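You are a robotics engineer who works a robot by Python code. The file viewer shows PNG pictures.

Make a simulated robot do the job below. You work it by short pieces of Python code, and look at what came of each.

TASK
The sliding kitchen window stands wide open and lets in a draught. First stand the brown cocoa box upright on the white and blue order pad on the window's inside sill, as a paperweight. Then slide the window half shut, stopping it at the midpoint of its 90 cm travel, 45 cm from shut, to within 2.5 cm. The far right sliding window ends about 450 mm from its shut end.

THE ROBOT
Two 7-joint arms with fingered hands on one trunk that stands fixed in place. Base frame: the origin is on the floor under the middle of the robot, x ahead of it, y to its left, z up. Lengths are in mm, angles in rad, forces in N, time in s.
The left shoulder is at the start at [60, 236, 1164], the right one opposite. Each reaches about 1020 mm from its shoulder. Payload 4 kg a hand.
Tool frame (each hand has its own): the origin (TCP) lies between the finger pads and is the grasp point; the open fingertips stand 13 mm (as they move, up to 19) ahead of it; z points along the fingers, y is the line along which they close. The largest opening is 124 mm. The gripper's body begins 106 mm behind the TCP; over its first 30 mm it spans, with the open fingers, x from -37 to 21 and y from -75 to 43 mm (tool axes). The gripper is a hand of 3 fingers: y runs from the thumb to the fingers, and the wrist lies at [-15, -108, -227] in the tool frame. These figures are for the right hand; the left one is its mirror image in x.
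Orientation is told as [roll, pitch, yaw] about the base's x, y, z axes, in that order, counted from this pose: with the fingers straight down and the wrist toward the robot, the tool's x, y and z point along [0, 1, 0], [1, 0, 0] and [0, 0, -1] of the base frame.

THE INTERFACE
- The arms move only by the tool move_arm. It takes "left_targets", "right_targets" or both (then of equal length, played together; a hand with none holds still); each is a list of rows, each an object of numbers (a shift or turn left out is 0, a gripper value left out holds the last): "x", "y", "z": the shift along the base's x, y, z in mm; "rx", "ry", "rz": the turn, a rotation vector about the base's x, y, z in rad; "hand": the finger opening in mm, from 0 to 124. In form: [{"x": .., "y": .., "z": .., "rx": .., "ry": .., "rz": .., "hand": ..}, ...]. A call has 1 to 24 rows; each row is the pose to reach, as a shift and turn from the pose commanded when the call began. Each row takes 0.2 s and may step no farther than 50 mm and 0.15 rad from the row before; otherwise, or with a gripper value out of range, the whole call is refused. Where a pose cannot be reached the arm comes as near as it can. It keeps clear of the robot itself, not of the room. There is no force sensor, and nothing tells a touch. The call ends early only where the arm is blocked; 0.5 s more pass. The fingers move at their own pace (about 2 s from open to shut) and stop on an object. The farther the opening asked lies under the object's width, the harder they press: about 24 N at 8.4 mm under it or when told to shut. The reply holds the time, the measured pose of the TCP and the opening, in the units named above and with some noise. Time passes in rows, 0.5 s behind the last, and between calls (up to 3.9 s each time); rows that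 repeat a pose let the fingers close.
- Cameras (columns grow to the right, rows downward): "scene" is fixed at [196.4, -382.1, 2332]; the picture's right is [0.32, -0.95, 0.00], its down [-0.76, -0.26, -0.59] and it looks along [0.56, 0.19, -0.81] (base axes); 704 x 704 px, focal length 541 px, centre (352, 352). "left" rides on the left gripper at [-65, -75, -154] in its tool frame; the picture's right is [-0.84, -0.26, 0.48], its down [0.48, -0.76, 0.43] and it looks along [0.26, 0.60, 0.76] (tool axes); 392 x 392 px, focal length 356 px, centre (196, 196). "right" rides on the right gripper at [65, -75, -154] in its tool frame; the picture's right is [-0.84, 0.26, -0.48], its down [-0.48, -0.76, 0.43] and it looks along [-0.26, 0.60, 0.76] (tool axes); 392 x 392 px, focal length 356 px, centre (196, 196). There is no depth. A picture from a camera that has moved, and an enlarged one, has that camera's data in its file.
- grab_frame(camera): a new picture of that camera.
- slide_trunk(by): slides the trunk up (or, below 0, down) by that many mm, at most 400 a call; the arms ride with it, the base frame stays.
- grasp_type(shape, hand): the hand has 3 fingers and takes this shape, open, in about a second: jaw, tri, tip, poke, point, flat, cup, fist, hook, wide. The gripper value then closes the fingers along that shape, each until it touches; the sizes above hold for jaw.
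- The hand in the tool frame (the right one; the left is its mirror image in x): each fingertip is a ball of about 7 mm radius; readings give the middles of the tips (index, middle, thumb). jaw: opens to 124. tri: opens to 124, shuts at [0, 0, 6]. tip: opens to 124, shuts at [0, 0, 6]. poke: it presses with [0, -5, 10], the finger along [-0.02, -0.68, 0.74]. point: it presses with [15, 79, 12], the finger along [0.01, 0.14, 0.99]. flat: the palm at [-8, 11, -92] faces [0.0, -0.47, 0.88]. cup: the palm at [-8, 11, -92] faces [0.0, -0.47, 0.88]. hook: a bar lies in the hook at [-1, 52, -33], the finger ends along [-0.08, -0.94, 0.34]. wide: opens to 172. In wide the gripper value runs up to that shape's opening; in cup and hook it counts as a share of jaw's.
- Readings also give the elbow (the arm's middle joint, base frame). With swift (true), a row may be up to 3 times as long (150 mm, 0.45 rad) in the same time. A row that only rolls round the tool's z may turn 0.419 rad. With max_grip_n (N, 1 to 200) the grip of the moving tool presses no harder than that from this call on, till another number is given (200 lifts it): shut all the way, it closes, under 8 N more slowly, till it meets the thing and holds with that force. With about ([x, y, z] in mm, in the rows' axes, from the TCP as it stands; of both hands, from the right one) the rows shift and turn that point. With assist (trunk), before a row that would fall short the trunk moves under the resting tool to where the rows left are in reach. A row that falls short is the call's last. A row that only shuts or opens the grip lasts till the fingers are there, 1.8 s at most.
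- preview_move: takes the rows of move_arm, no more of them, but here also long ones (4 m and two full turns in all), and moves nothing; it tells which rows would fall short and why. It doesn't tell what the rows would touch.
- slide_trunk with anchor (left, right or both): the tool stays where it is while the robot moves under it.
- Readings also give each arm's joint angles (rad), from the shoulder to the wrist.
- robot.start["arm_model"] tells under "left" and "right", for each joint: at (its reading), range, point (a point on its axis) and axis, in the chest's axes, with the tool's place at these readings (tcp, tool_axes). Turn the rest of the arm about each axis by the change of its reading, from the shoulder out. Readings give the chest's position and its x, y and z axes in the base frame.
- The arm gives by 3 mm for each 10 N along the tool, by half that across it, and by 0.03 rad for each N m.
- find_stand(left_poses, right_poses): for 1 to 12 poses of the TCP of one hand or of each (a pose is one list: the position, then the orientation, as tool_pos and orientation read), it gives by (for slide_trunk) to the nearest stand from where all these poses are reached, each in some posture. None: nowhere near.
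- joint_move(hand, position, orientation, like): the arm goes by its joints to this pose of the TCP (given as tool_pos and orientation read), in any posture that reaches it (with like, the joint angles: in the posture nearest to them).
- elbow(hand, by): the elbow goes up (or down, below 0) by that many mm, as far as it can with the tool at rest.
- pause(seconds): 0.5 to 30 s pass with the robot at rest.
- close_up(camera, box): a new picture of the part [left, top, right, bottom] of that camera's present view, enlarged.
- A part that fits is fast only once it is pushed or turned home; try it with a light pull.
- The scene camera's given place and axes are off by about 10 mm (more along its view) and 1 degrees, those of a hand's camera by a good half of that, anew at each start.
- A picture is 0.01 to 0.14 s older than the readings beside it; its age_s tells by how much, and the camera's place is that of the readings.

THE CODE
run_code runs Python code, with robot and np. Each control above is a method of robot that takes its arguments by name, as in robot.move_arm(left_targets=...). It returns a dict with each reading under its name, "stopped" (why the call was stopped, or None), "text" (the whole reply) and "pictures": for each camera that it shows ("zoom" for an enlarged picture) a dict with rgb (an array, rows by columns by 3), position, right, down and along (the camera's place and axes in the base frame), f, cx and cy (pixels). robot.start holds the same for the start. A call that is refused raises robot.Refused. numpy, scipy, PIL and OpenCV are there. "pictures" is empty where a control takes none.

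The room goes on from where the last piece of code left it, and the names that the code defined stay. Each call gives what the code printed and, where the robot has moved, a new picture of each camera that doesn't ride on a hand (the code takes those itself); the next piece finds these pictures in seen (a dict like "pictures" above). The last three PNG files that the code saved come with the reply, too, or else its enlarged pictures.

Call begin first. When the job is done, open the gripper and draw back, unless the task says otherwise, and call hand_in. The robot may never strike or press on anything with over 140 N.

Request:
begin()

```text
The code runs in /workdir/runs/start0.
time: 0.0
left_tool_pos: [353.7, -67.4, 1627.8]
left_orientation: [0.0, 0.0, 0.0]
left_gripper_width: 123.4
left_shape: jaw
left_fingertips: [[-7.4, 68.9, 5.5], [9.2, 68.8, 5.3], [-0.3, -69.3, 1.9]]
left_joint angles: [-1.405, 0.648, -0.838, 0.363, -0.213, 1.995, 0.518]
left_elbow: [133.7, 101.2, 1529.4]
right_tool_pos: [251.6, -363.1, 1594.7]
right_orientation: [0.001, -0.002, 0.0]
right_gripper_width: 123.7
right_shape: jaw
right_fingertips: [[7.7, 68.8, 5.1], [-9.6, 69.5, 5.0], [-0.9, -68.8, 1.2]]
right_joint angles: [0.353, -0.49, 0.316, 1.208, -0.12, 1.728, -0.197]
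right_elbow: [-78.7, -302.6, 1529.8]
trunk travel left (down, up): [-527.0, 63.0]
chest position: [1.0, -2.4, 1162.9]
chest axes: [[1.0, 0.0, -0.0003], [0.0, 1.0, 0.001], [0.0003, -0.001, 1.0]]
at 0 s; pictures: scene
```

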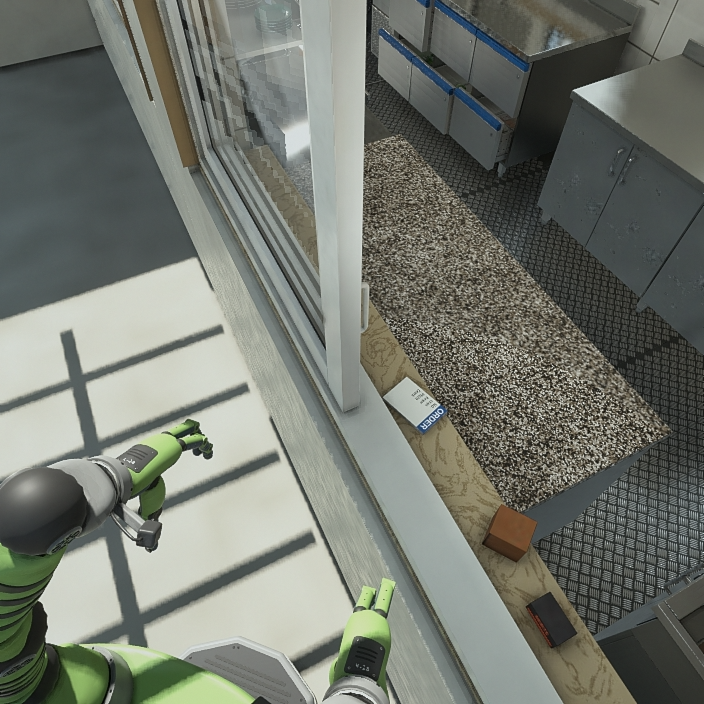

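```python
from PIL import Image
import numpy as np
print(robot.start.keys())
print(robot.start['arm_model'])
S=robot.start['pictures']['scene']
for k,v in S.items():
    if k!='rgb': print(k,v)
Image.fromarray(S['rgb']).resize((1408,1408),Image.LANCZOS).save('s.png')
for c in ['left','right']:
    r=robot.grab_frame(camera=c)
    p=r['pictures'][c]
    print({k:v for k,v in p.items() if k!='rgb'})
    Image.fromarray(p['rgb']).resize((784,784),Image.LANCZOS).save(c+'.png')
```

```text
dict_keys(['stopped', 'text', 'time', 'left_tool_pos', 'left_orientation', 'left_gripper_width', 'left_shape', 'left_fingertips', 'left_joint angles', 'left_elbow', 'right_tool_pos', 'right_orientation', 'right_gripper_width', 'right_shape', 'right_fingertips', 'right_joint angles', 'right_elbow', 'trunk travel left (down, up)', 'chest position', 'chest axes', 'pictures', 'arm_model'])
{'left': {'at': [-1.40464, 0.64787, -0.83723, 0.36355, -0.21223, 1.99439, 0.51784], 'range': [[-2.25147, 2.25147], [-1.46608, 2.05949], [-2.56563, 2.56563], [0.03491, 2.56563], [-2.86234, 2.86234], [-2.00713, 2.00713], [-3.00197, 3.00197]], 'point': [[59.7, 177.5, -161.5], [59.7, 236.7, 0.1], [71.6, 202.7, 113.8], [131.5, 103.1, 369.7], [148.6, 64.6, 487.6], [245.8, -49.1, 691.0], [287.9, -49.2, 635.1]], 'axis': [[-0.0002, 0.3438, 0.9391], [0.9863, 0.1553, -0.0566], [-0.0996, 0.2848, -0.9534], [0.5623, 0.8066, 0.1823], [-0.3851, 0.4504, -0.8055], [0.3955, 0.8691, 0.2969], [-0.6019, 0.001, 0.7986]], 'slides': [False, False, False, False, False, False, False], 'tcp': [353.4, -64.5, 464.3], 'tool_axes': [[0.0002, 1.0, -0.0011], [1.0, -0.0002, 0.0001], [0.0001, -0.0011, -1.0]]}, 'right': {'at': [0.35256, -0.48974, 0.31678, 1.2069, -0.11956, 1.72753, -0.19792], 'range': [[-2.25147, 2.25147], [-1.46608, 2.05949],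 [-2.56563, 2.56563], [0.03491, 2.56563], [-2.86234, 2.86234], [-2.00713, 2.00713], [-3.00197, 3.00197]], 'point': [[59.7, -175.6, -161.2], [59.7, -234.5, 0.5], [7.0, -252.3, 106.1], [-80.8, -299.7, 368.8], [-28.8, -326.0, 479.6], [142.6, -374.9, 658.5], [184.8, -375.0, 602.7]], 'axis': [[0.0002, 0.342, -0.9397], [0.3453, 0.8819, 0.321], [-0.4417, -0.1491, 0.8847], [0.0702, 0.9773, 0.1998], [0.6787, -0.1935, 0.7085], [0.1569, 0.9806, 0.1176], [0.6027, -0.0008, -0.798]], 'slides': [False, False, False, False, False, False, False], 'tcp': [250.5, -360.0, 431.9], 'tool_axes': [[0.0, 1.0, -0.001], [1.0, 0.0, 0.0011], [0.0011, -0.001, -1.0]]}}
position [ 196.4 -382.1 2332. ]
right [ 0.3212 -0.947   0.    ]
down [-0.7632 -0.2588 -0.5921]
along [ 0.5607  0.1902 -0.8059]
f 541.2
cx 352.0
cy 352.0
age_s 0.066
{'position': array([ 278.5, -134.1, 1782.5]), 'right': array([-0.2564, -0.8374, -0.4827]), 'down': array([-0.7604,  0.4831, -0.4342]), 'along': array([ 0.5968,  0.2557, -0.7606]), 'f': 356.1, 'cx': 196.0, 'cy': 196.0, 'age_s': 0.049}
{'position': array([ 176. , -298.1, 1747.6]), 'right': array([ 0.2557, -0.8382,  0.4818]), 'down': array([-0.7598, -0.4823, -0.436 ]), 'along': array([ 0.5978, -0.2546, -0.7601]), 'f': 356.1, 'cx': 196.0, 'cy': 196.0, 'age_s': 0.027}
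at 0 s; pictures: s.png, left.png, right.png
```

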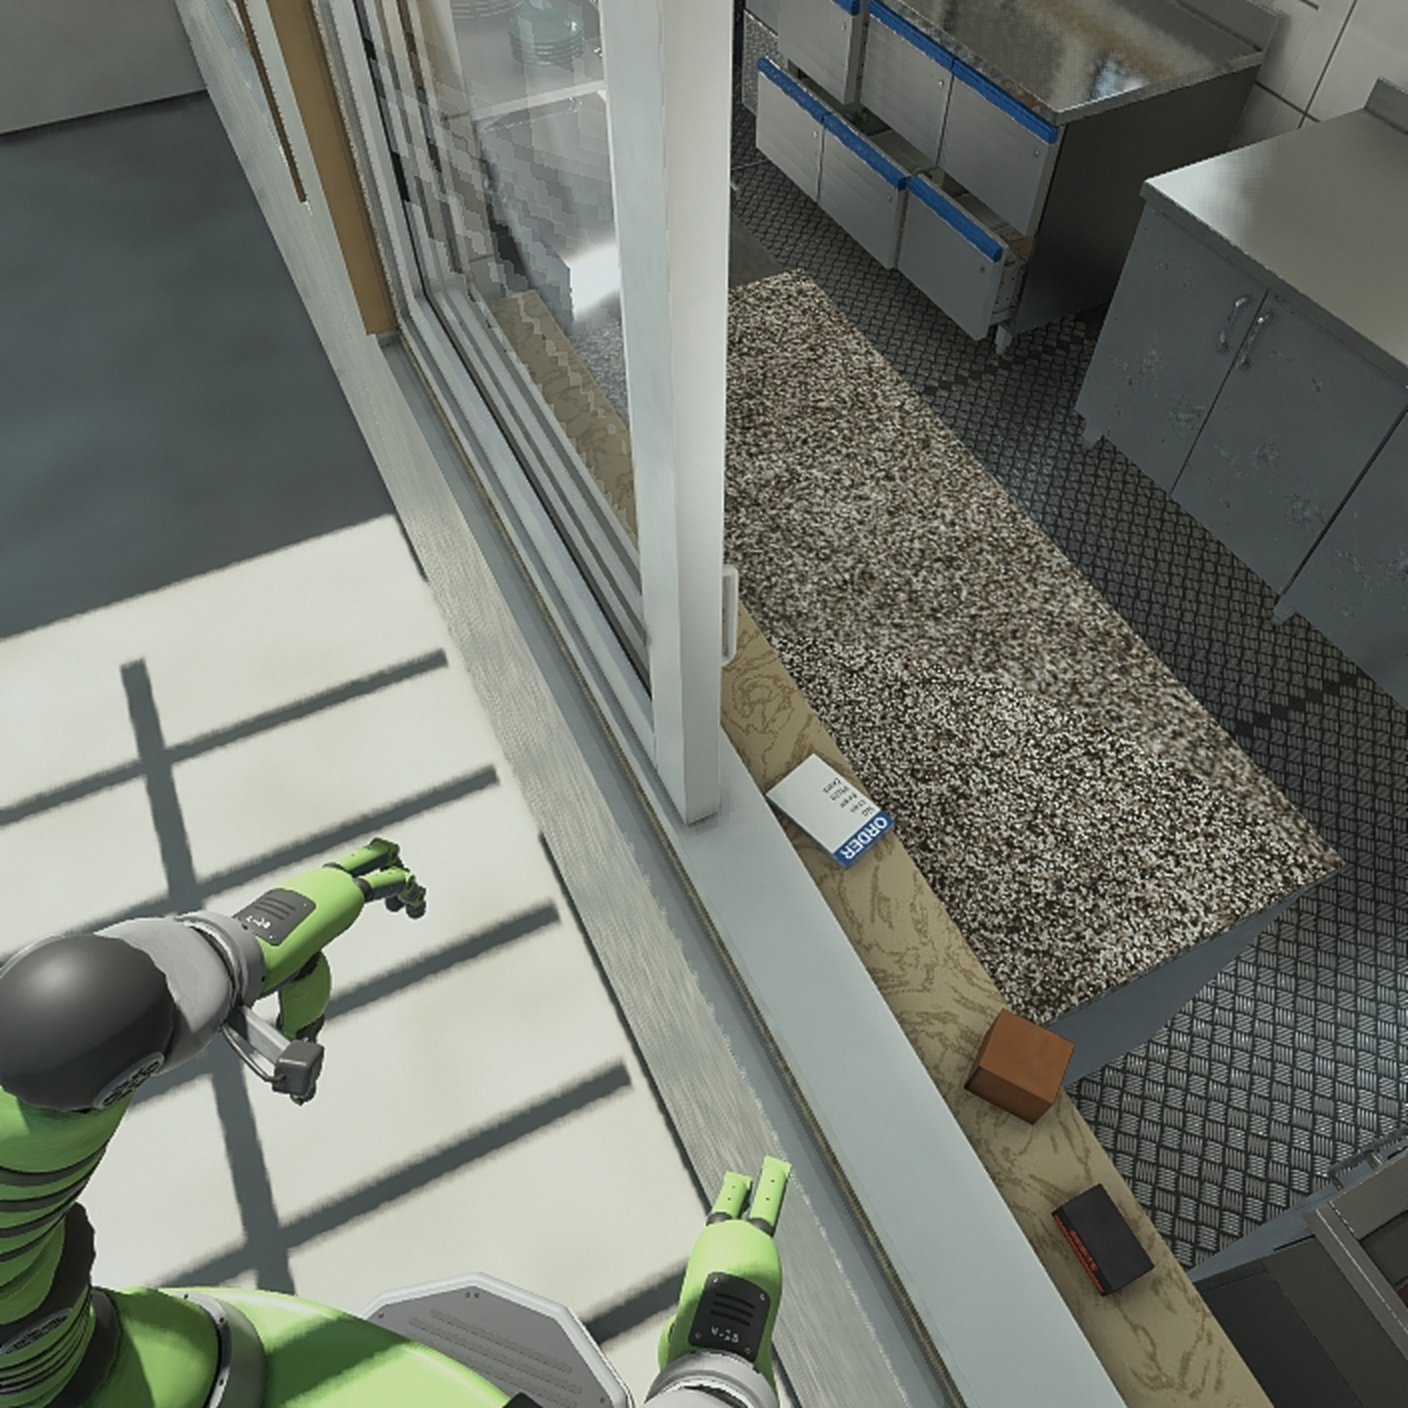

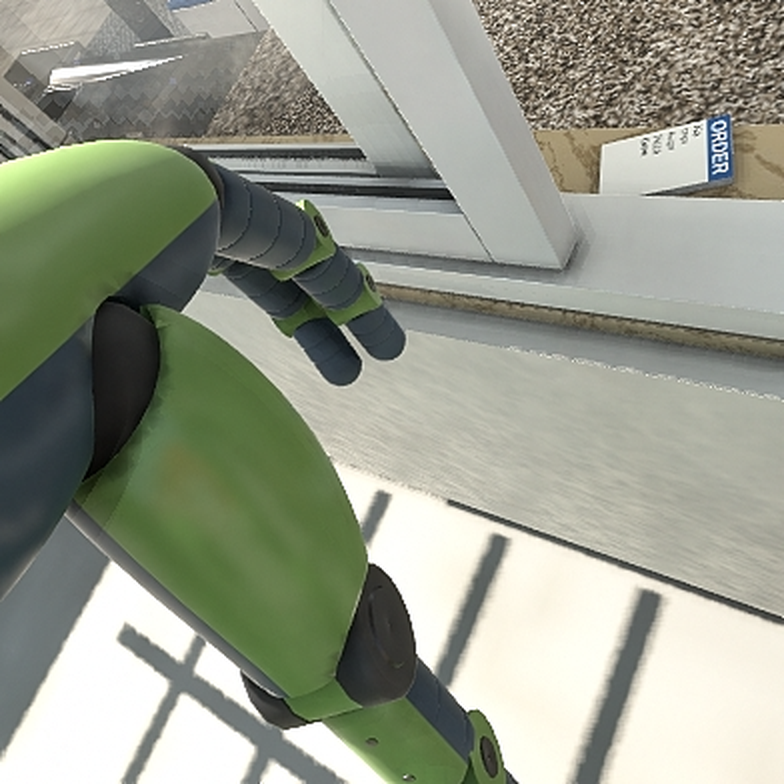

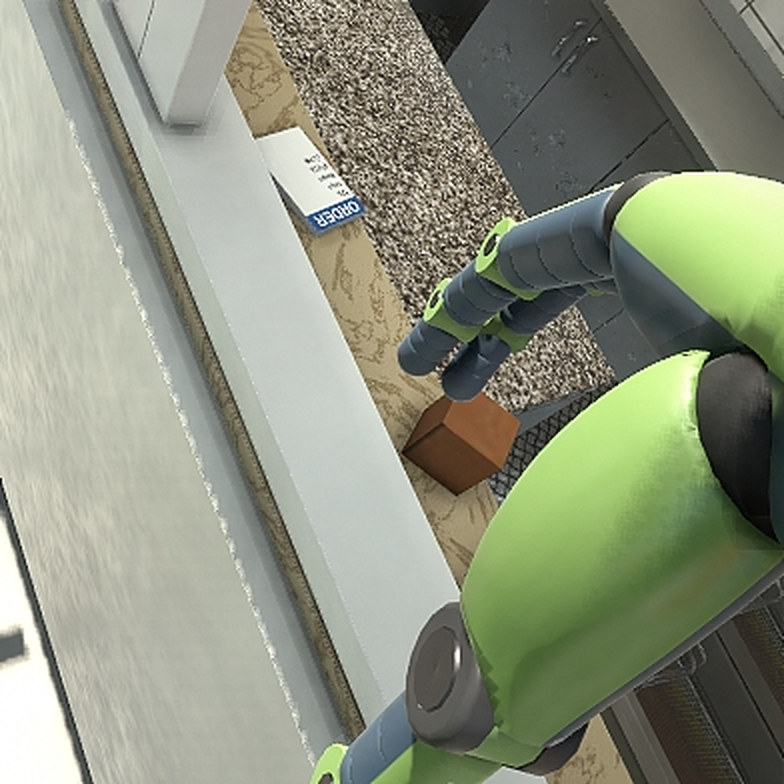

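```python
def cam(p): return {k:(np.array(v) if k!='rgb' else v) for k,v in p.items()}
def ray(p,u,v):
    d=np.array(p['along'])+np.array(p['right'])*(u-p['cx'])/p['f']+np.array(p['down'])*(v-p['cy'])/p['f']
    return np.array(p['position'],float), d/np.linalg.norm(d)
def tri(*obs):
    A=np.zeros((3,3));b=np.zeros(3);R=[]
    for p,u,v in obs:
        o,d=ray(p,u,v);M=np.eye(3)-np.outer(d,d);A+=M;b+=M@o;R.append((o,M))
    x=np.linalg.solve(A,b)
    return x,[round(float(np.linalg.norm(M@(x-o))),1) for o,M in R]
def onz(p,u,v,z):
    o,d=ray(p,u,v);return o+d*(z-o[2])/d[2]
def proj(p,X):
    d=np.array(X,float)-np.array(p['position']);w=d@np.array(p['along'])
    return np.array([p['cx']+p['f']*(d@np.array(p['right']))/w,p['cy']+p['f']*(d@np.array(p['down']))/w])
def save(p,name,s=1):
    im=Image.fromarray(p['rgb'])
    if s!=1: im=im.resize((int(im.width*s),int(im.height*s)),Image.LANCZOS)
    im.save(name)
def zoom(c,box,name=None,s=1):
    r=robot.close_up(camera=c,box=box);p=r['pictures']['zoom']
    if name: save(p,name,s)
    return p
L0=robot.grab_frame(camera='left')['pictures']['left']
R0=robot.grab_frame(camera='right')['pictures']['right']
Z1=zoom('scene',[320,340,460,480],'z1.png')
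Z2=zoom('scene',[460,490,630,660],'z2.png')
Z3=zoom('scene',[300,250,420,370],'z3.png')
for z in (Z1,Z2,Z3): print(z['rgb'].shape,{k:v for k,v in z.items() if k!='rgb'})
```

```text
(704, 704, 3) {'position': array([ 196.4, -382.1, 2332. ]), 'right': array([ 0.3212, -0.947 ,  0.    ]), 'down': array([-0.7632, -0.2588, -0.5921]), 'along': array([ 0.5607,  0.1902, -0.8059]), 'f': 2721.7, 'cx': 160.9, 'cy': 60.3, 'age_s': 0.066}
(704, 704, 3) {'position': array([ 196.4, -382.1, 2332. ]), 'right': array([ 0.3212, -0.947 ,  0.    ]), 'down': array([-0.7632, -0.2588, -0.5921]), 'along': array([ 0.5607,  0.1902, -0.8059]), 'f': 2241.4, 'cx': -447.2, 'cy': -571.5, 'age_s': 0.066}
(704, 704, 3) {'position': array([ 196.4, -382.1, 2332. ]), 'right': array([ 0.3212, -0.947 ,  0.    ]), 'down': array([-0.7632, -0.2588, -0.5921]), 'along': array([ 0.5607,  0.1902, -0.8059]), 'f': 3175.3, 'cx': 305.1, 'cy': 598.4, 'age_s': 0.066}
at 0 s; pictures: z1.png, z2.png, z3.png
```

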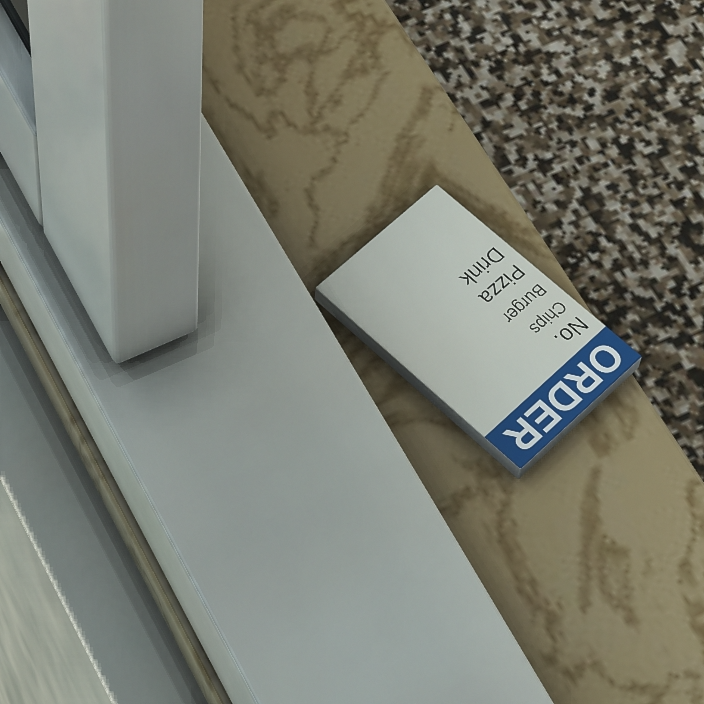

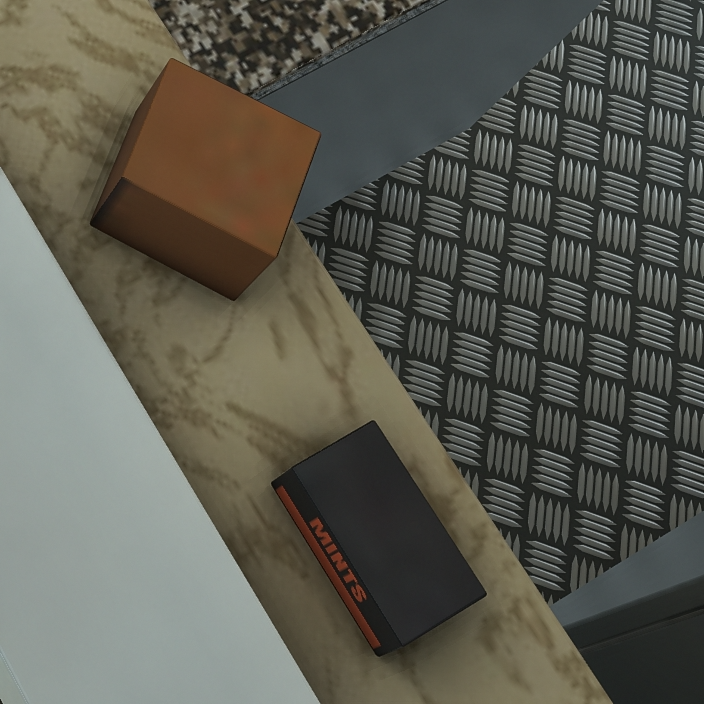

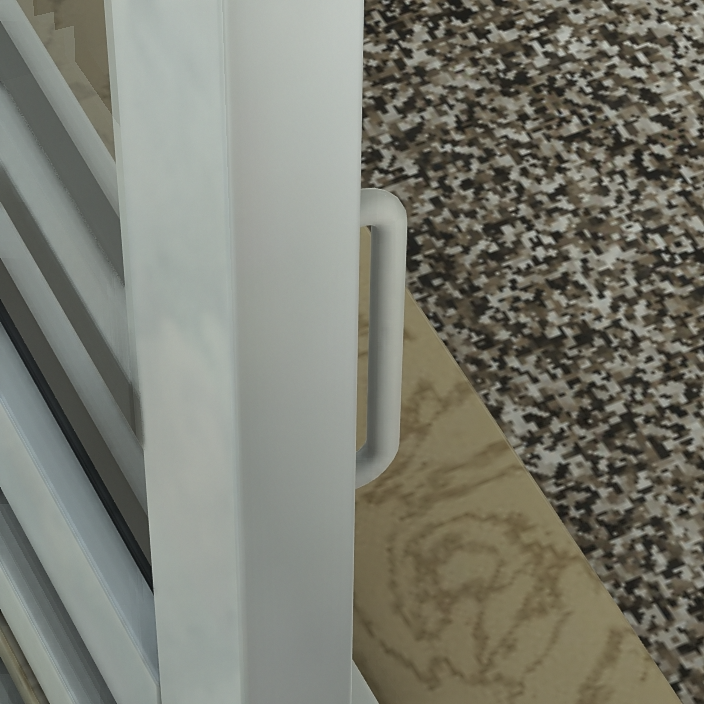

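```python
ZR1=zoom('right',[60,10,200,150],'z1.png')
ZR2=zoom('right',[180,170,280,270],'z2.png')
ZL1=zoom('left',[210,0,390,180],'z3.png')
for z in (ZR1,ZR2,ZL1): print(z['rgb'].shape)
```

```text
(392, 392, 3)
(392, 392, 3)
(392, 392, 3)
at 0 s; pictures: z1.png, z2.png, z3.png
```

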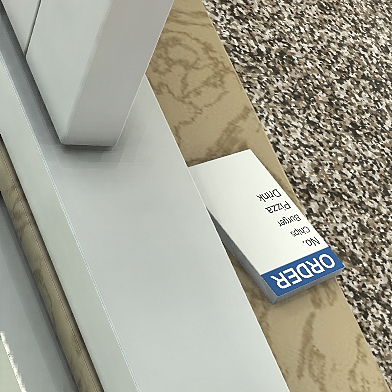

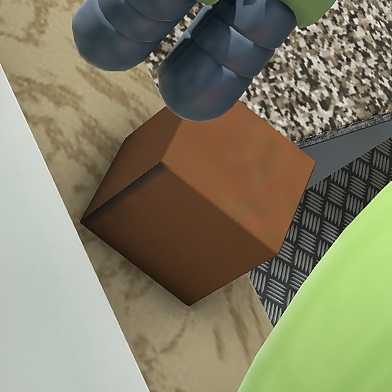

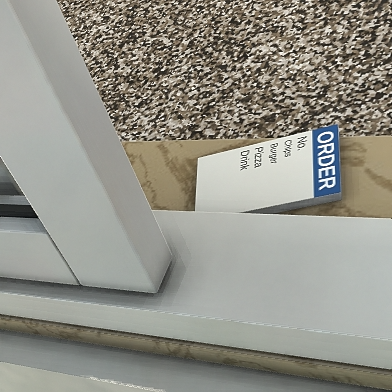

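```python
np.set_printoptions(precision=1,suppress=True)
print('pad far-left corner',tri((Z1,437,185),(ZR1,248,149),(ZL1,197,157)))
print('pad far-right',tri((Z1,641,356),(ZR1,344,266),(ZL1,338,125)))
print('pad near-right',tri((Z1,520,470),(ZR1,277,296),(ZL1,341,193)))
print('stile near bottom',tri((Z1,117,363),(ZR1,62,144),(ZL1,158,293)))
print('stile far bottom',tri((Z1,197,331),(ZR1,113,146),(ZL1,172,258)))
print('box top near-left',tri((Z2,124,178),(ZR2,163,162)))
print('box top near-right',tri((Z2,277,256),(ZR2,279,252)))
print('box top far-right',tri((Z2,321,133),(ZR2,317,163)))
print('box bot near-left',tri((Z2,90,222),(ZR2,80,221)))
print('box bot near-right',tri((Z2,235,301),(ZR2,189,306)))
```

```text
pad far-left corner (array([1011. , -267.4, 1096.5]), [13.0, 5.7, 16.0])
pad far-right (array([ 933.3, -397.9, 1104.2]), [17.1, 3.0, 17.8])
pad near-right (array([ 849.1, -354.3, 1104.4]), [16.8, 3.5, 17.3])
stile near bottom (array([ 824.3, -147.4, 1142.8]), [13.3, 7.0, 16.9])
stile far bottom (array([ 856.4, -178.5, 1141.5]), [12.4, 7.0, 16.1])
box top near-left (array([ 637.1, -550.2, 1170. ]), [11.5, 11.5])
box top near-right (array([ 617.3, -628.5, 1179.6]), [12.8, 12.8])
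box top far-right (array([ 688. , -641.7, 1179.4]), [12.7, 12.7])
box bot near-left (array([ 644.6, -551.3, 1069.6]), [12.8, 12.8])
box bot near-right (array([ 621.1, -630.7, 1083.4]), [13.9, 13.9])
at 0 s; pictures: none, as the robot has not moved
```

```python
from scipy.spatial.transform import Rotation as Rot
a=onz(Z1,203,115,1140);b=onz(Z1,552,704,1140);c=onz(Z2,0,168,1140);d=onz(Z2,319,704,1140)
print(a,b,c,d)
U=(d-a)/np.linalg.norm(d-a);print(U*100,np.degrees(np.arctan2(U[1],U[0])))
N=np.array([-U[1],U[0],0]);print(N*100)
def w(X): return np.array([X@U,X@N,X[2]])
print('frame inner edge',w(a),w(d))
print('frame outer edge',w(onz(Z1,0,225,1140)),w(onz(Z1,262,704,1140)))
print('sill inner edge',w(onz(Z1,388,0,1085)),w(onz(Z2,612,704,1085)))
print('stile',w(onz(Z1,117,363,1140)),w(onz(Z1,197,331,1140)),w(onz(Z1,42,228,1140)))
for uv in [(437,185),(641,356),(520,470),(315,289)]: print('pad',onz(Z1,*uv,1100),w(onz(Z1,*uv,1100)))
for uv in [(124,178),(277,256),(321,133),(171,58)]: print('box',onz(Z2,*uv,1175),w(onz(Z2,*uv,1175)))
print('shoulders',w(np.array([60,-236,1164])),w(np.array([60,236,1164])))
for h in ('left','right'): print(h,w(np.array(robot.start[h+'_tool_pos'])),w(np.array(robot.start[h+'_elbow'])))
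```

```text
[ 998.5 -133.8 1140. ] [ 733.7 -391.  1140. ] [ 640.4 -482.3 1140. ] [ 442.7 -675.  1140. ]
[-71.6 -69.8   0. ] -135.7637767032444
[ 69.8 -71.6   0. ]
frame inner edge [-622.1  792.5 1140. ] [ 153.7  792.5 1140. ]
frame outer edge [-604.7  666.4 1140. ] [-310.7  670.8 1140. ]
sill inner edge [-683.6  942.2 1085. ] [ 216.3  938.8 1085. ]
stile [-503.8  686.6 1140. ] [-503.2  731.  1140. ] [-593.6  685.4 1140. ]
pad [1022.1 -260.4 1100. ] [-550.6  899.6 1100. ]
pad [ 953.  -389.1 1100. ] [-411.3  943.6 1100. ]
pad [ 868.4 -345.9 1100. ] [-380.9  853.6 1100. ]
pad [ 937.6 -216.8 1100. ] [-520.5  809.4 1100. ]
box [ 642.8 -540.8 1175. ] [ -83.3  835.9 1175. ]
box [ 628.6 -620.8 1175. ] [ -17.3  883.3 1175. ]
box [ 699.  -633.7 1175. ] [ -58.7  941.6 1175. ]
box [ 714.  -553.1 1175. ] [-125.7  894.4 1175. ]
shoulders [ 121.6  210.9 1164. ] [-207.6 -127.2 1164. ]
left [-206.4  295.  1627.8] [-166.4   20.8 1529.4]
right [  73.   435.7 1594.7] [ 267.5  161.9 1529.8]
at 0 s; pictures: none, as the robot has not moved
```

```python
R0m=np.array([[0,1,0],[1,0,0],[0,0,-1.]]).T
def o2R(o): return Rot.from_euler('xyz',o).as_matrix()@R0m
def R2o(R): return Rot.from_matrix(R@R0m.T).as_euler('xyz')
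last=robot.start
cmd={h:[np.array(robot.start[h+'_tool_pos'],float),o2R(robot.start[h+'_orientation'])] for h in ('left','right')}
Zv=np.array([0,0,1.])
def W(u,n,z): return u*U+n*N+z*Zv
def upd(r):
    global last
    if 'right_tool_pos' in r: last=r
    return r
def meas(h='right'): return np.array(last[h+'_tool_pos'],float),o2R(last[h+'_orientation'])
def sync(h='right'): cmd[h]=list(meas(h))
def status(h='right'):
    p,R=meas(h)
    print('t',last['time'],'pos',p,'w',w(p),'ori',np.round(last[h+'_orientation'],3).tolist(),'grip',last[h+'_gripper_width'],'err',p-cmd[h][0],round(float(np.degrees(Rot.from_matrix(R@cmd[h][1].T).magnitude())),2),'\n  q',last[h+'_joint angles'],'elbow w',w(np.array(last[h+'_elbow'])),'chest',last['chest position'],'stopped',last['stopped'])
def path(p0,Ra,p1,Rb,step=40,rstep=0.12):
    rv=Rot.from_matrix(Rb@Ra.T).as_rotvec()
    n=max(1,int(np.ceil(max(np.linalg.norm(p1-p0)/step,np.linalg.norm(rv)/rstep))))
    return [(p0+(p1-p0)*i/n,Rot.from_rotvec(rv*i/n).as_matrix()@Ra) for i in range(1,n+1)]
def mkrows(poses,p0,Ra,hand=None):
    rows=[]
    for p,R in poses:
        d=p-p0;rv=Rot.from_matrix(R@Ra.T).as_rotvec()
        row=dict(x=float(d[0]),y=float(d[1]),z=float(d[2]),rx=float(rv[0]),ry=float(rv[1]),rz=float(rv[2]))
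        if hand is not None: row['hand']=float(hand)
        rows.append(row)
    return rows
def play(poses,h='right',hand=None,**kw):
    for i in range(0,len(poses),24):
        ch=poses[i:i+24]
        r=upd(robot.move_arm(**{h+'_targets':mkrows(ch,*cmd[h],hand)},**kw))
        cmd[h]=[ch[-1][0].copy(),ch[-1][1].copy()]
        if r['stopped']:
            print('STOPPED',r['stopped']);print(r['text']);sync(h);return r
    return r
def go(p,R=None,h='right',hand=None,step=40,rstep=0.12,**kw):
    R=cmd[h][1] if R is None else R
    return play(path(*cmd[h],np.array(p,float),R,step,rstep),h,hand,**kw)
def prev(poses,h='right'):
    r=robot.preview_move(**{h+'_targets':mkrows(poses,*cmd[h])});print(r['text']);return r
def grip(v,h='right',**kw): return upd(robot.move_arm(**{h+'_targets':[dict(hand=float(v))]},**kw))
def Rzp(yaw,pitch=0,roll=0):
    # degrees; pitch>0: fingers lean toward tool +y
    return Rot.from_euler('z',yaw,degrees=True).as_matrix()@Rot.from_euler('y',-pitch,degrees=True).as_matrix()@Rot.from_euler('x',roll,degrees=True).as_matrix()@R0m
views=[]
def snap(h='right',name=None,s=2):
    r=upd(robot.grab_frame(camera=h));p=dict(r['pictures'][h]);p['tool']=meas(h);p['cam']=h;p['tips']=last[h+'_fingertips'];views.append(p)
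    if name: save(p,name,s)
    return p
r=robot.grab_frame(camera='right');print(r['text'])
prev([(W(-50,650,1450),Rzp(-30))])
```

```text
taken
every row is in reach
right fingertips at the last pose, as now bent (base frame): [[552.0, -457.0, 1445.0], [544.0, -472.0, 1445.0], [429.0, -395.0, 1448.0]]
at 0 s; pictures: scene
```

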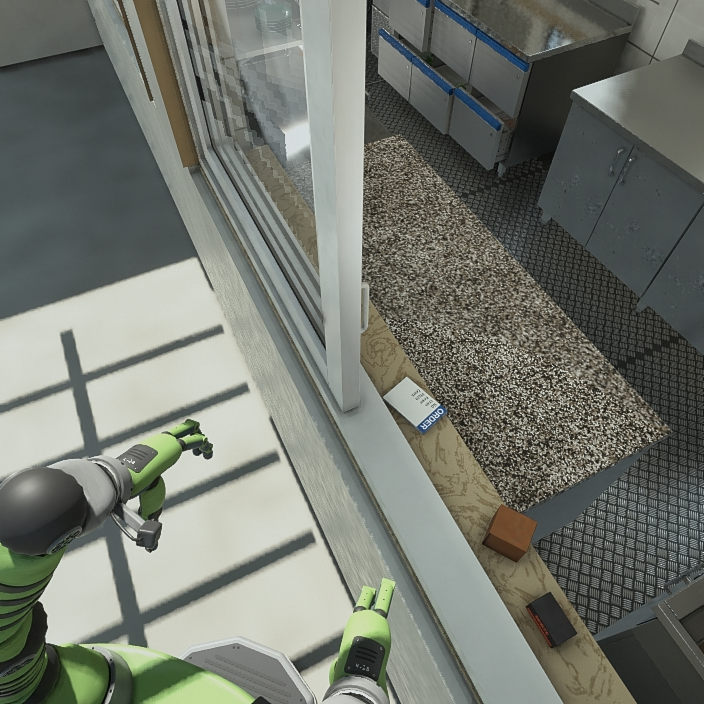

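```python
snap()
go(W(-50,620,1480),Rzp(-20));status();snap(name='a.png')
go(W(-50,620,1500),Rzp(-65,15));status();snap(name='b.png')
go(W(-100,700,1500),Rzp(20,20));status();snap(name='c.png')
```

```text
t 2.2 pos [ 469.6 -411.1 1480.9] w [ -49.7  622.1 1480.9] ori [0.0, 0.003, -0.35] grip 123.8 err [ 1.3 -1.8  0.9] 0.18 
  q [0.545, -0.209, 0.511, 1.396, -0.398, 1.274, 0.216] elbow w [ 208.8  257.  1550.6] chest [1.5, -2.5, 1162.9] stopped None
t 5.0 pos [ 468.3 -407.7 1500.3] w [ -51.1  618.8 1500.3] ori [0.001, -0.259, -1.132] grip 123.8 err [-0.   1.6  0.3] 0.23 
  q [0.894, -0.257, 1.028, 1.484, -0.97, 1.464, 1.147] elbow w [ 173.9  232.8 1560.9] chest [1.2, -1.9, 1163.9] stopped None
t 8.3 pos [ 558.9 -428.3 1498.4] w [-101.6  696.8 1498.4] ori [-0.001, -0.351, 0.351] grip 123.8 err [-1.1  3.5 -1.6] 0.15 
  q [0.199, -0.065, -0.019, 1.253, 0.29, 1.082, -0.764] elbow w [ 209.1  318.8 1541.4] chest [1.3, -2.3, 1163.9] stopped None
at 8 s; pictures: scene, a.png, b.png, c.png
```

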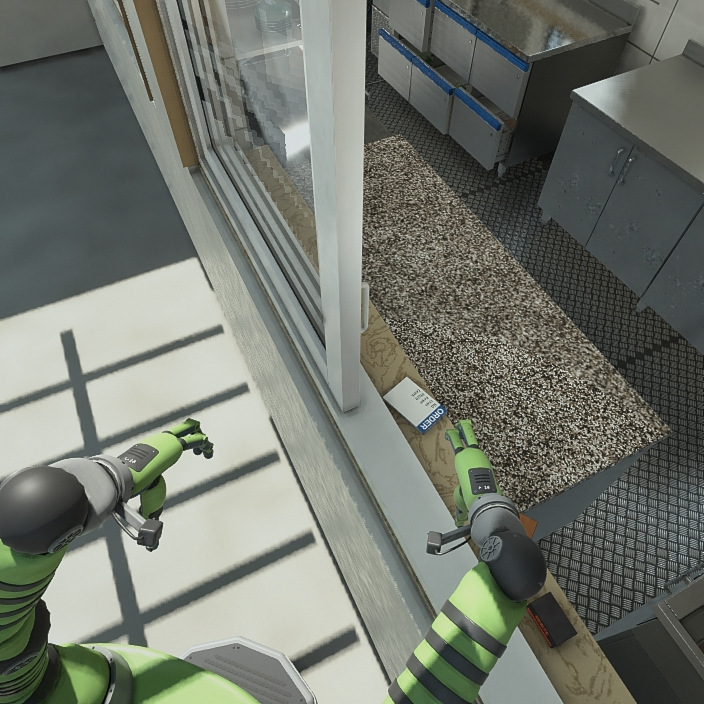

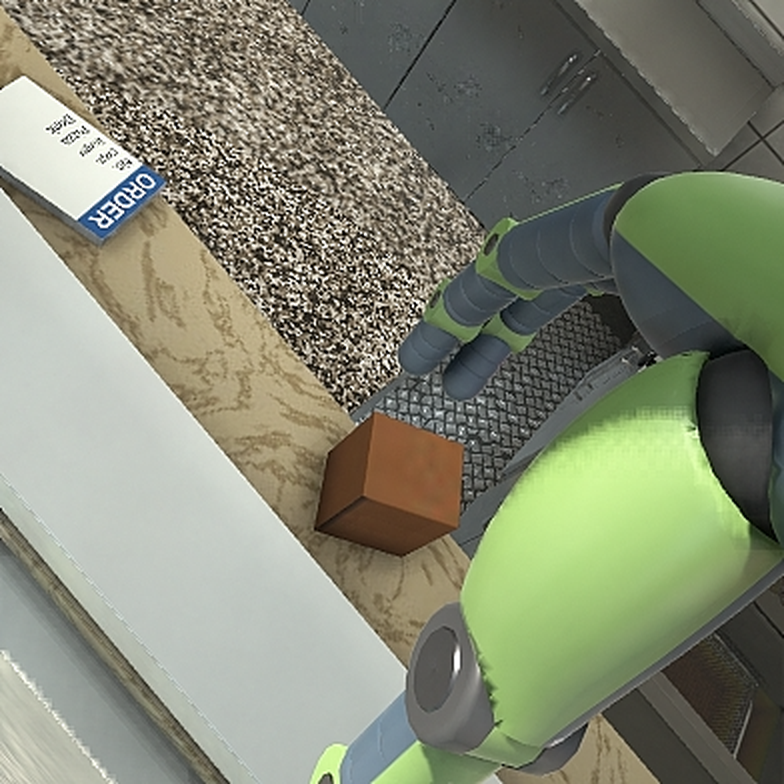

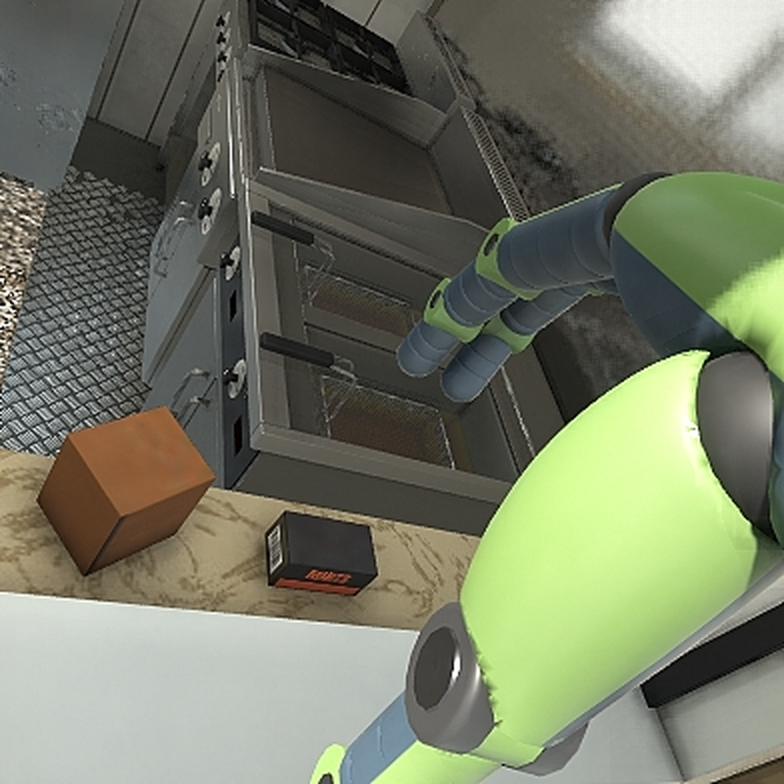

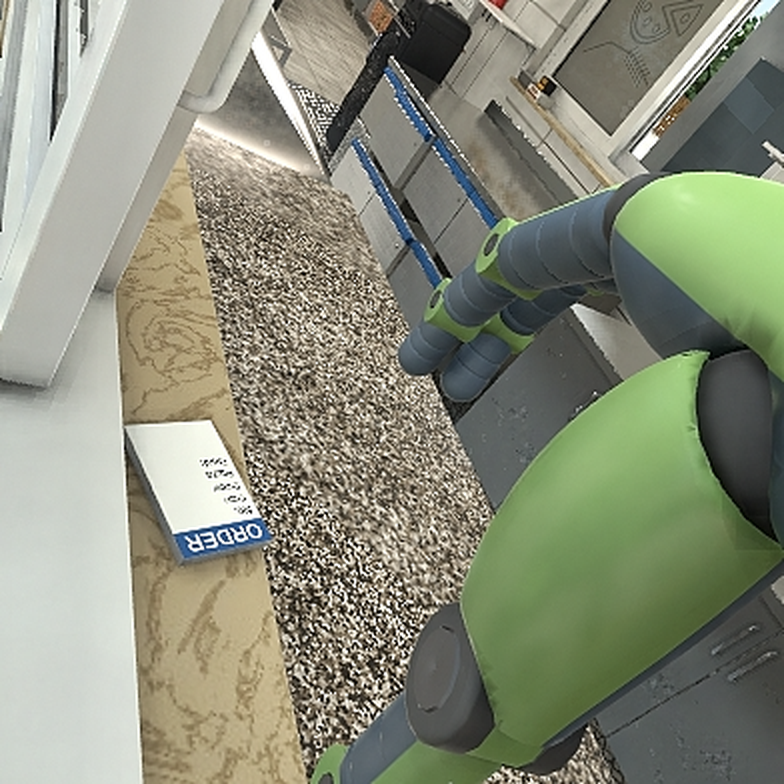

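```python
go(W(-200,850,1480),Rzp(45,35));status();snap(name='a.png')
go(W(-150,800,1400),Rzp(20,0));status();snap(name='b.png')
go(W(-50,800,1450),Rzp(-30,-10));status();snap(name='c.png')
```

```text
t 10.6 pos [ 710.9 -461.9 1482.5] w [-187.1  826.9 1482.5] ori [0.007, -0.575, 0.716] grip 123.8 err [-25.4   7.6   2.5] 4.29 
  q [0.375, 0.679, -0.028, 0.187, 0.792, 1.552, -0.983] elbow w [  69.9  529.9 1395.9] chest [2.5, -0.9, 1162.8] stopped None
t 12.8 pos [ 640.5 -462.7 1401.9] w [-136.1  778.3 1401.9] ori [-0.028, 0.028, 0.294] grip 123.8 err [-25.1   5.8   1.9] 3.87 
  q [-0.031, 0.312, -0.328, 0.918, 0.103, 1.307, -0.658] elbow w [  98.7  417.8 1505.4] chest [2.1, -0.7, 1163.1] stopped None
t 14.9 pos [ 568.3 -531.7 1452.5] w [ -36.2  777.4 1452.5] ori [-0.037, 0.208, -0.573] grip 123.8 err [-25.6   6.6   2.5] 3.73 
  q [-0.138, 0.356, -0.564, 0.682, -0.23, 1.583, 0.08] elbow w [  84.4  416.5 1502.3] chest [2.2, -0.7, 1163.1] stopped None
at 15 s; pictures: scene, a.png, b.png, c.png
```

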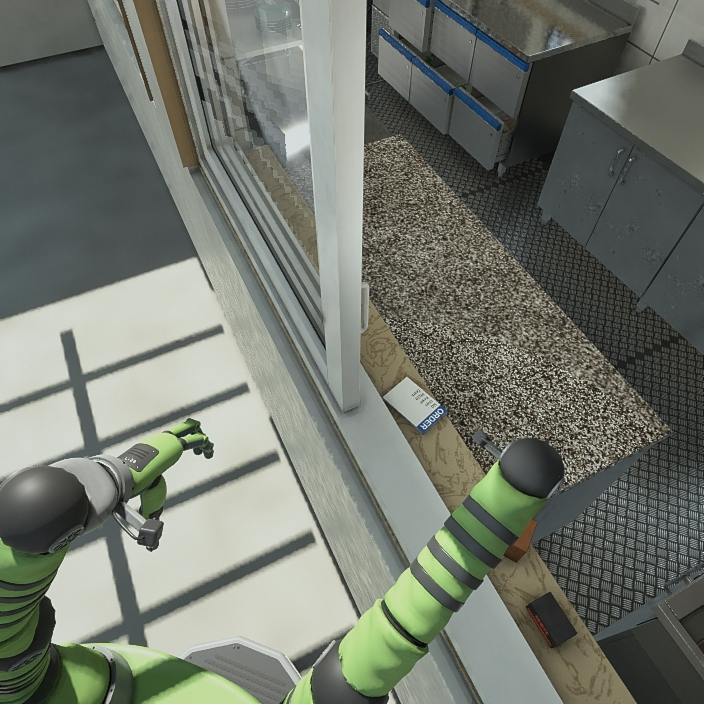

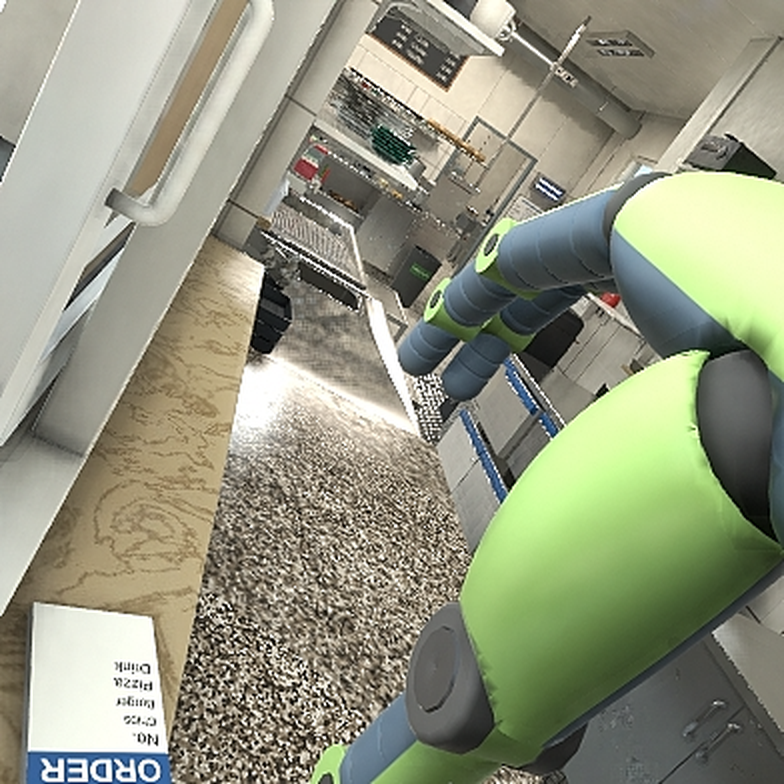

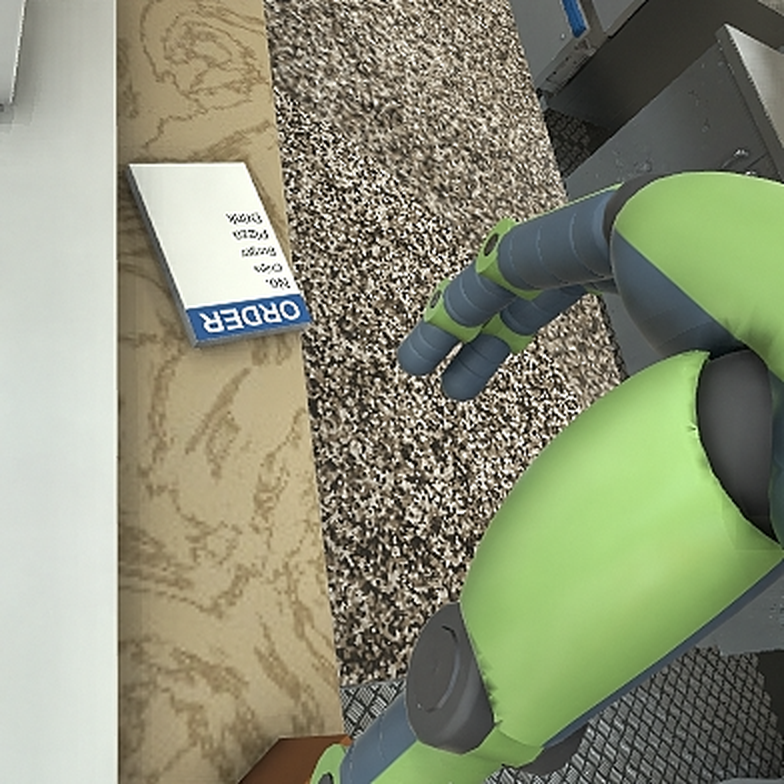

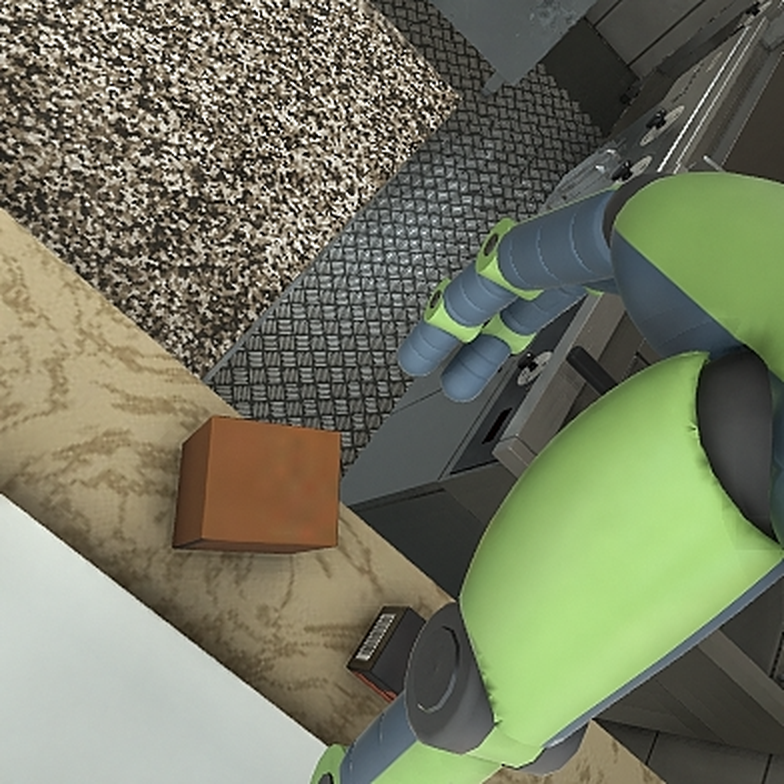

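```python
print(last['text'])
sync()
def play(poses,h='right',hand=None,**kw):
    for i in range(0,len(poses),24):
        ch=poses[i:i+24]
        r=upd(robot.move_arm(**{h+'_targets':mkrows(ch,*cmd[h],hand)},**kw))
        cmd[h]=[ch[-1][0].copy(),ch[-1][1].copy()]
        p,R=meas(h)
        e=np.linalg.norm(p-cmd[h][0]);ea=Rot.from_matrix(R@cmd[h][1].T).magnitude()
        if r['stopped'] or e>8 or ea>0.04 or 'short' in r['text']:
            print('PROBLEM',r['stopped'],e,ea);print(r['text']);sync(h);raise RuntimeError('move fell short')
    return r
go(W(-20,680,1450),Rzp(-90,5));status();snap(name='a.png')
go(W(0,680,1420),Rzp(-110,25));status();snap(name='b.png')
```

```text
time: 14.9
left_tool_pos: [354.6, -67.8, 1628.2]
left_orientation: [0.002, 0.002, 0.0]
left_gripper_width: 123.4
left_shape: jaw
left_fingertips: [[-7.4, 68.9, 5.5], [9.2, 68.8, 5.3], [-0.3, -69.3, 1.9]]
left_joint angles: [-1.379, 0.661, -0.813, 0.316, -0.218, 2.019, 0.511]
left_elbow: [137.6, 99.4, 1531.2]
right_tool_pos: [568.3, -531.7, 1452.5]
right_orientation: [-0.037, 0.208, -0.573]
right_gripper_width: 123.8
right_shape: jaw
right_fingertips: [[7.7, 68.8, 5.1], [-9.6, 69.5, 5.0], [-0.9, -68.8, 1.2]]
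right_joint angles: [-0.138, 0.356, -0.564, 0.682, -0.23, 1.583, 0.08]
right_elbow: [230.1, -357.3, 1502.3]
right joints allow a turn about the tool's z of: [0.873, -0.698]
trunk travel left (down, up): [-526.0, 64.0]
chest position: [2.2, -0.7, 1163.1]
chest axes: [[1.0, 0.0, -0.0013], [0.0, 1.0, 0.0013], [0.0013, -0.0013, 1.0]]
t 17.4 pos [ 489.  -473.  1450.4] w [ -20.4  680.  1450.4] ori [0.003, -0.09, -1.576] grip 123.8 err [0.3 0.2 0.4] 0.37 
  q [-0.733, 0.075, -0.616, 1.295, -1.072, 1.782, 1.443] elbow w [ 155.5  331.3 1541.5] chest [1.5, -0.6, 1162.6] stopped None
t 19.1 pos [ 473.9 -487.4 1419.2] w [   0.5  679.8 1419.2] ori [0.0, -0.435, -1.924] grip 123.8 err [-0.5 -0.2 -0.8] 0.25 
  q [-0.73, 0.188, -0.661, 1.445, -1.276, 1.95, 1.782] elbow w [ 109.5  335.5 1542.7] chest [1.7, -0.5, 1162.6] stopped None
at 19 s; pictures: scene, a.png, b.png
```

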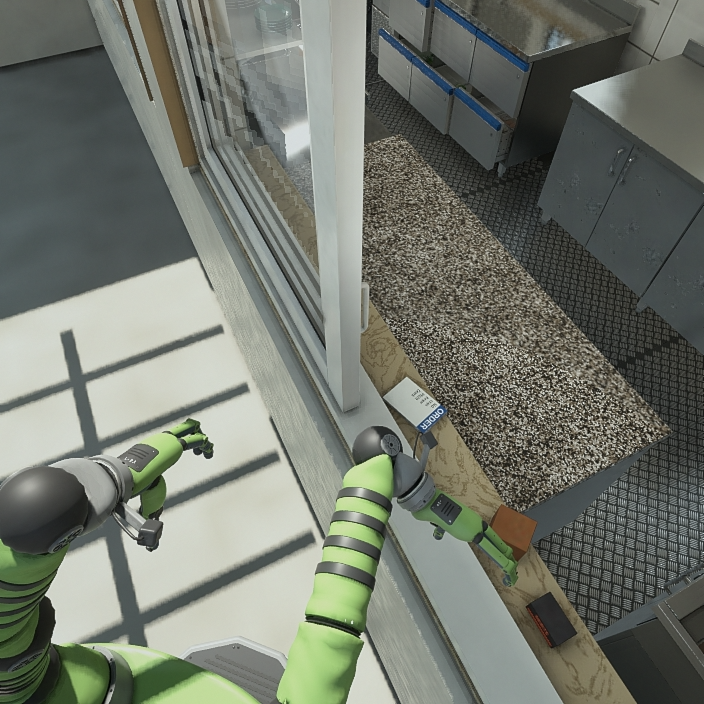

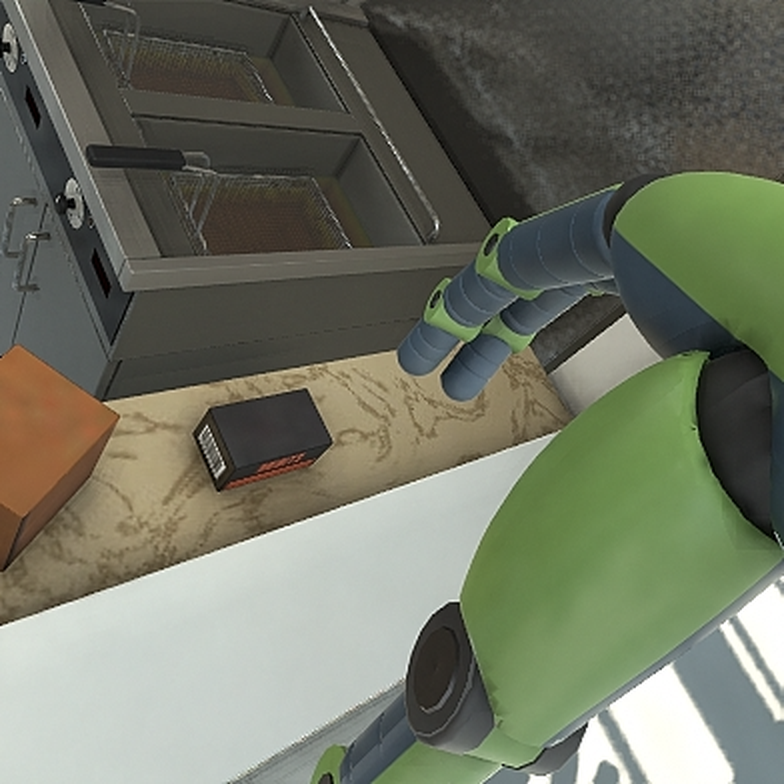

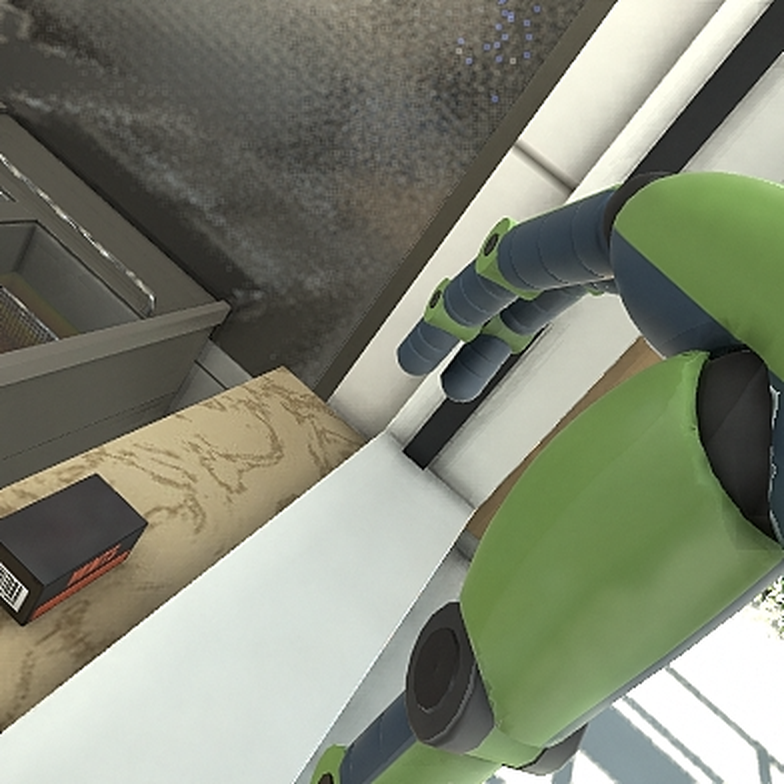

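```python
def zsnap(box,h='right',name=None,s=2):
    p=dict(zoom(h,box));p['tool']=meas(h);p['cam']=h;p['zoom']=True;views.append(p)
    if name: save(p,name,s)
    return p
zsnap([160,180,260,280],name='a.png')
go(W(120,720,1330),Rzp(-125,15));status();snap(name='b.png')
zsnap([130,100,290,260],name='c.png')
print(len(views))
```

```text
t 20.5 pos [ 416.4 -599.9 1331.1] w [ 120.2  720.3 1331.1] ori [-0.006, -0.26, -2.182] grip 123.8 err [ 0.1 -0.3  1.1] 0.36 
  q [-0.513, 0.113, -0.782, 1.532, -1.105, 1.778, 1.909] elbow w [ 153.8  353.9 1534.3] chest [1.6, -0.6, 1162.6] stopped None
12
at 20 s; pictures: scene, a.png, b.png, c.png
```

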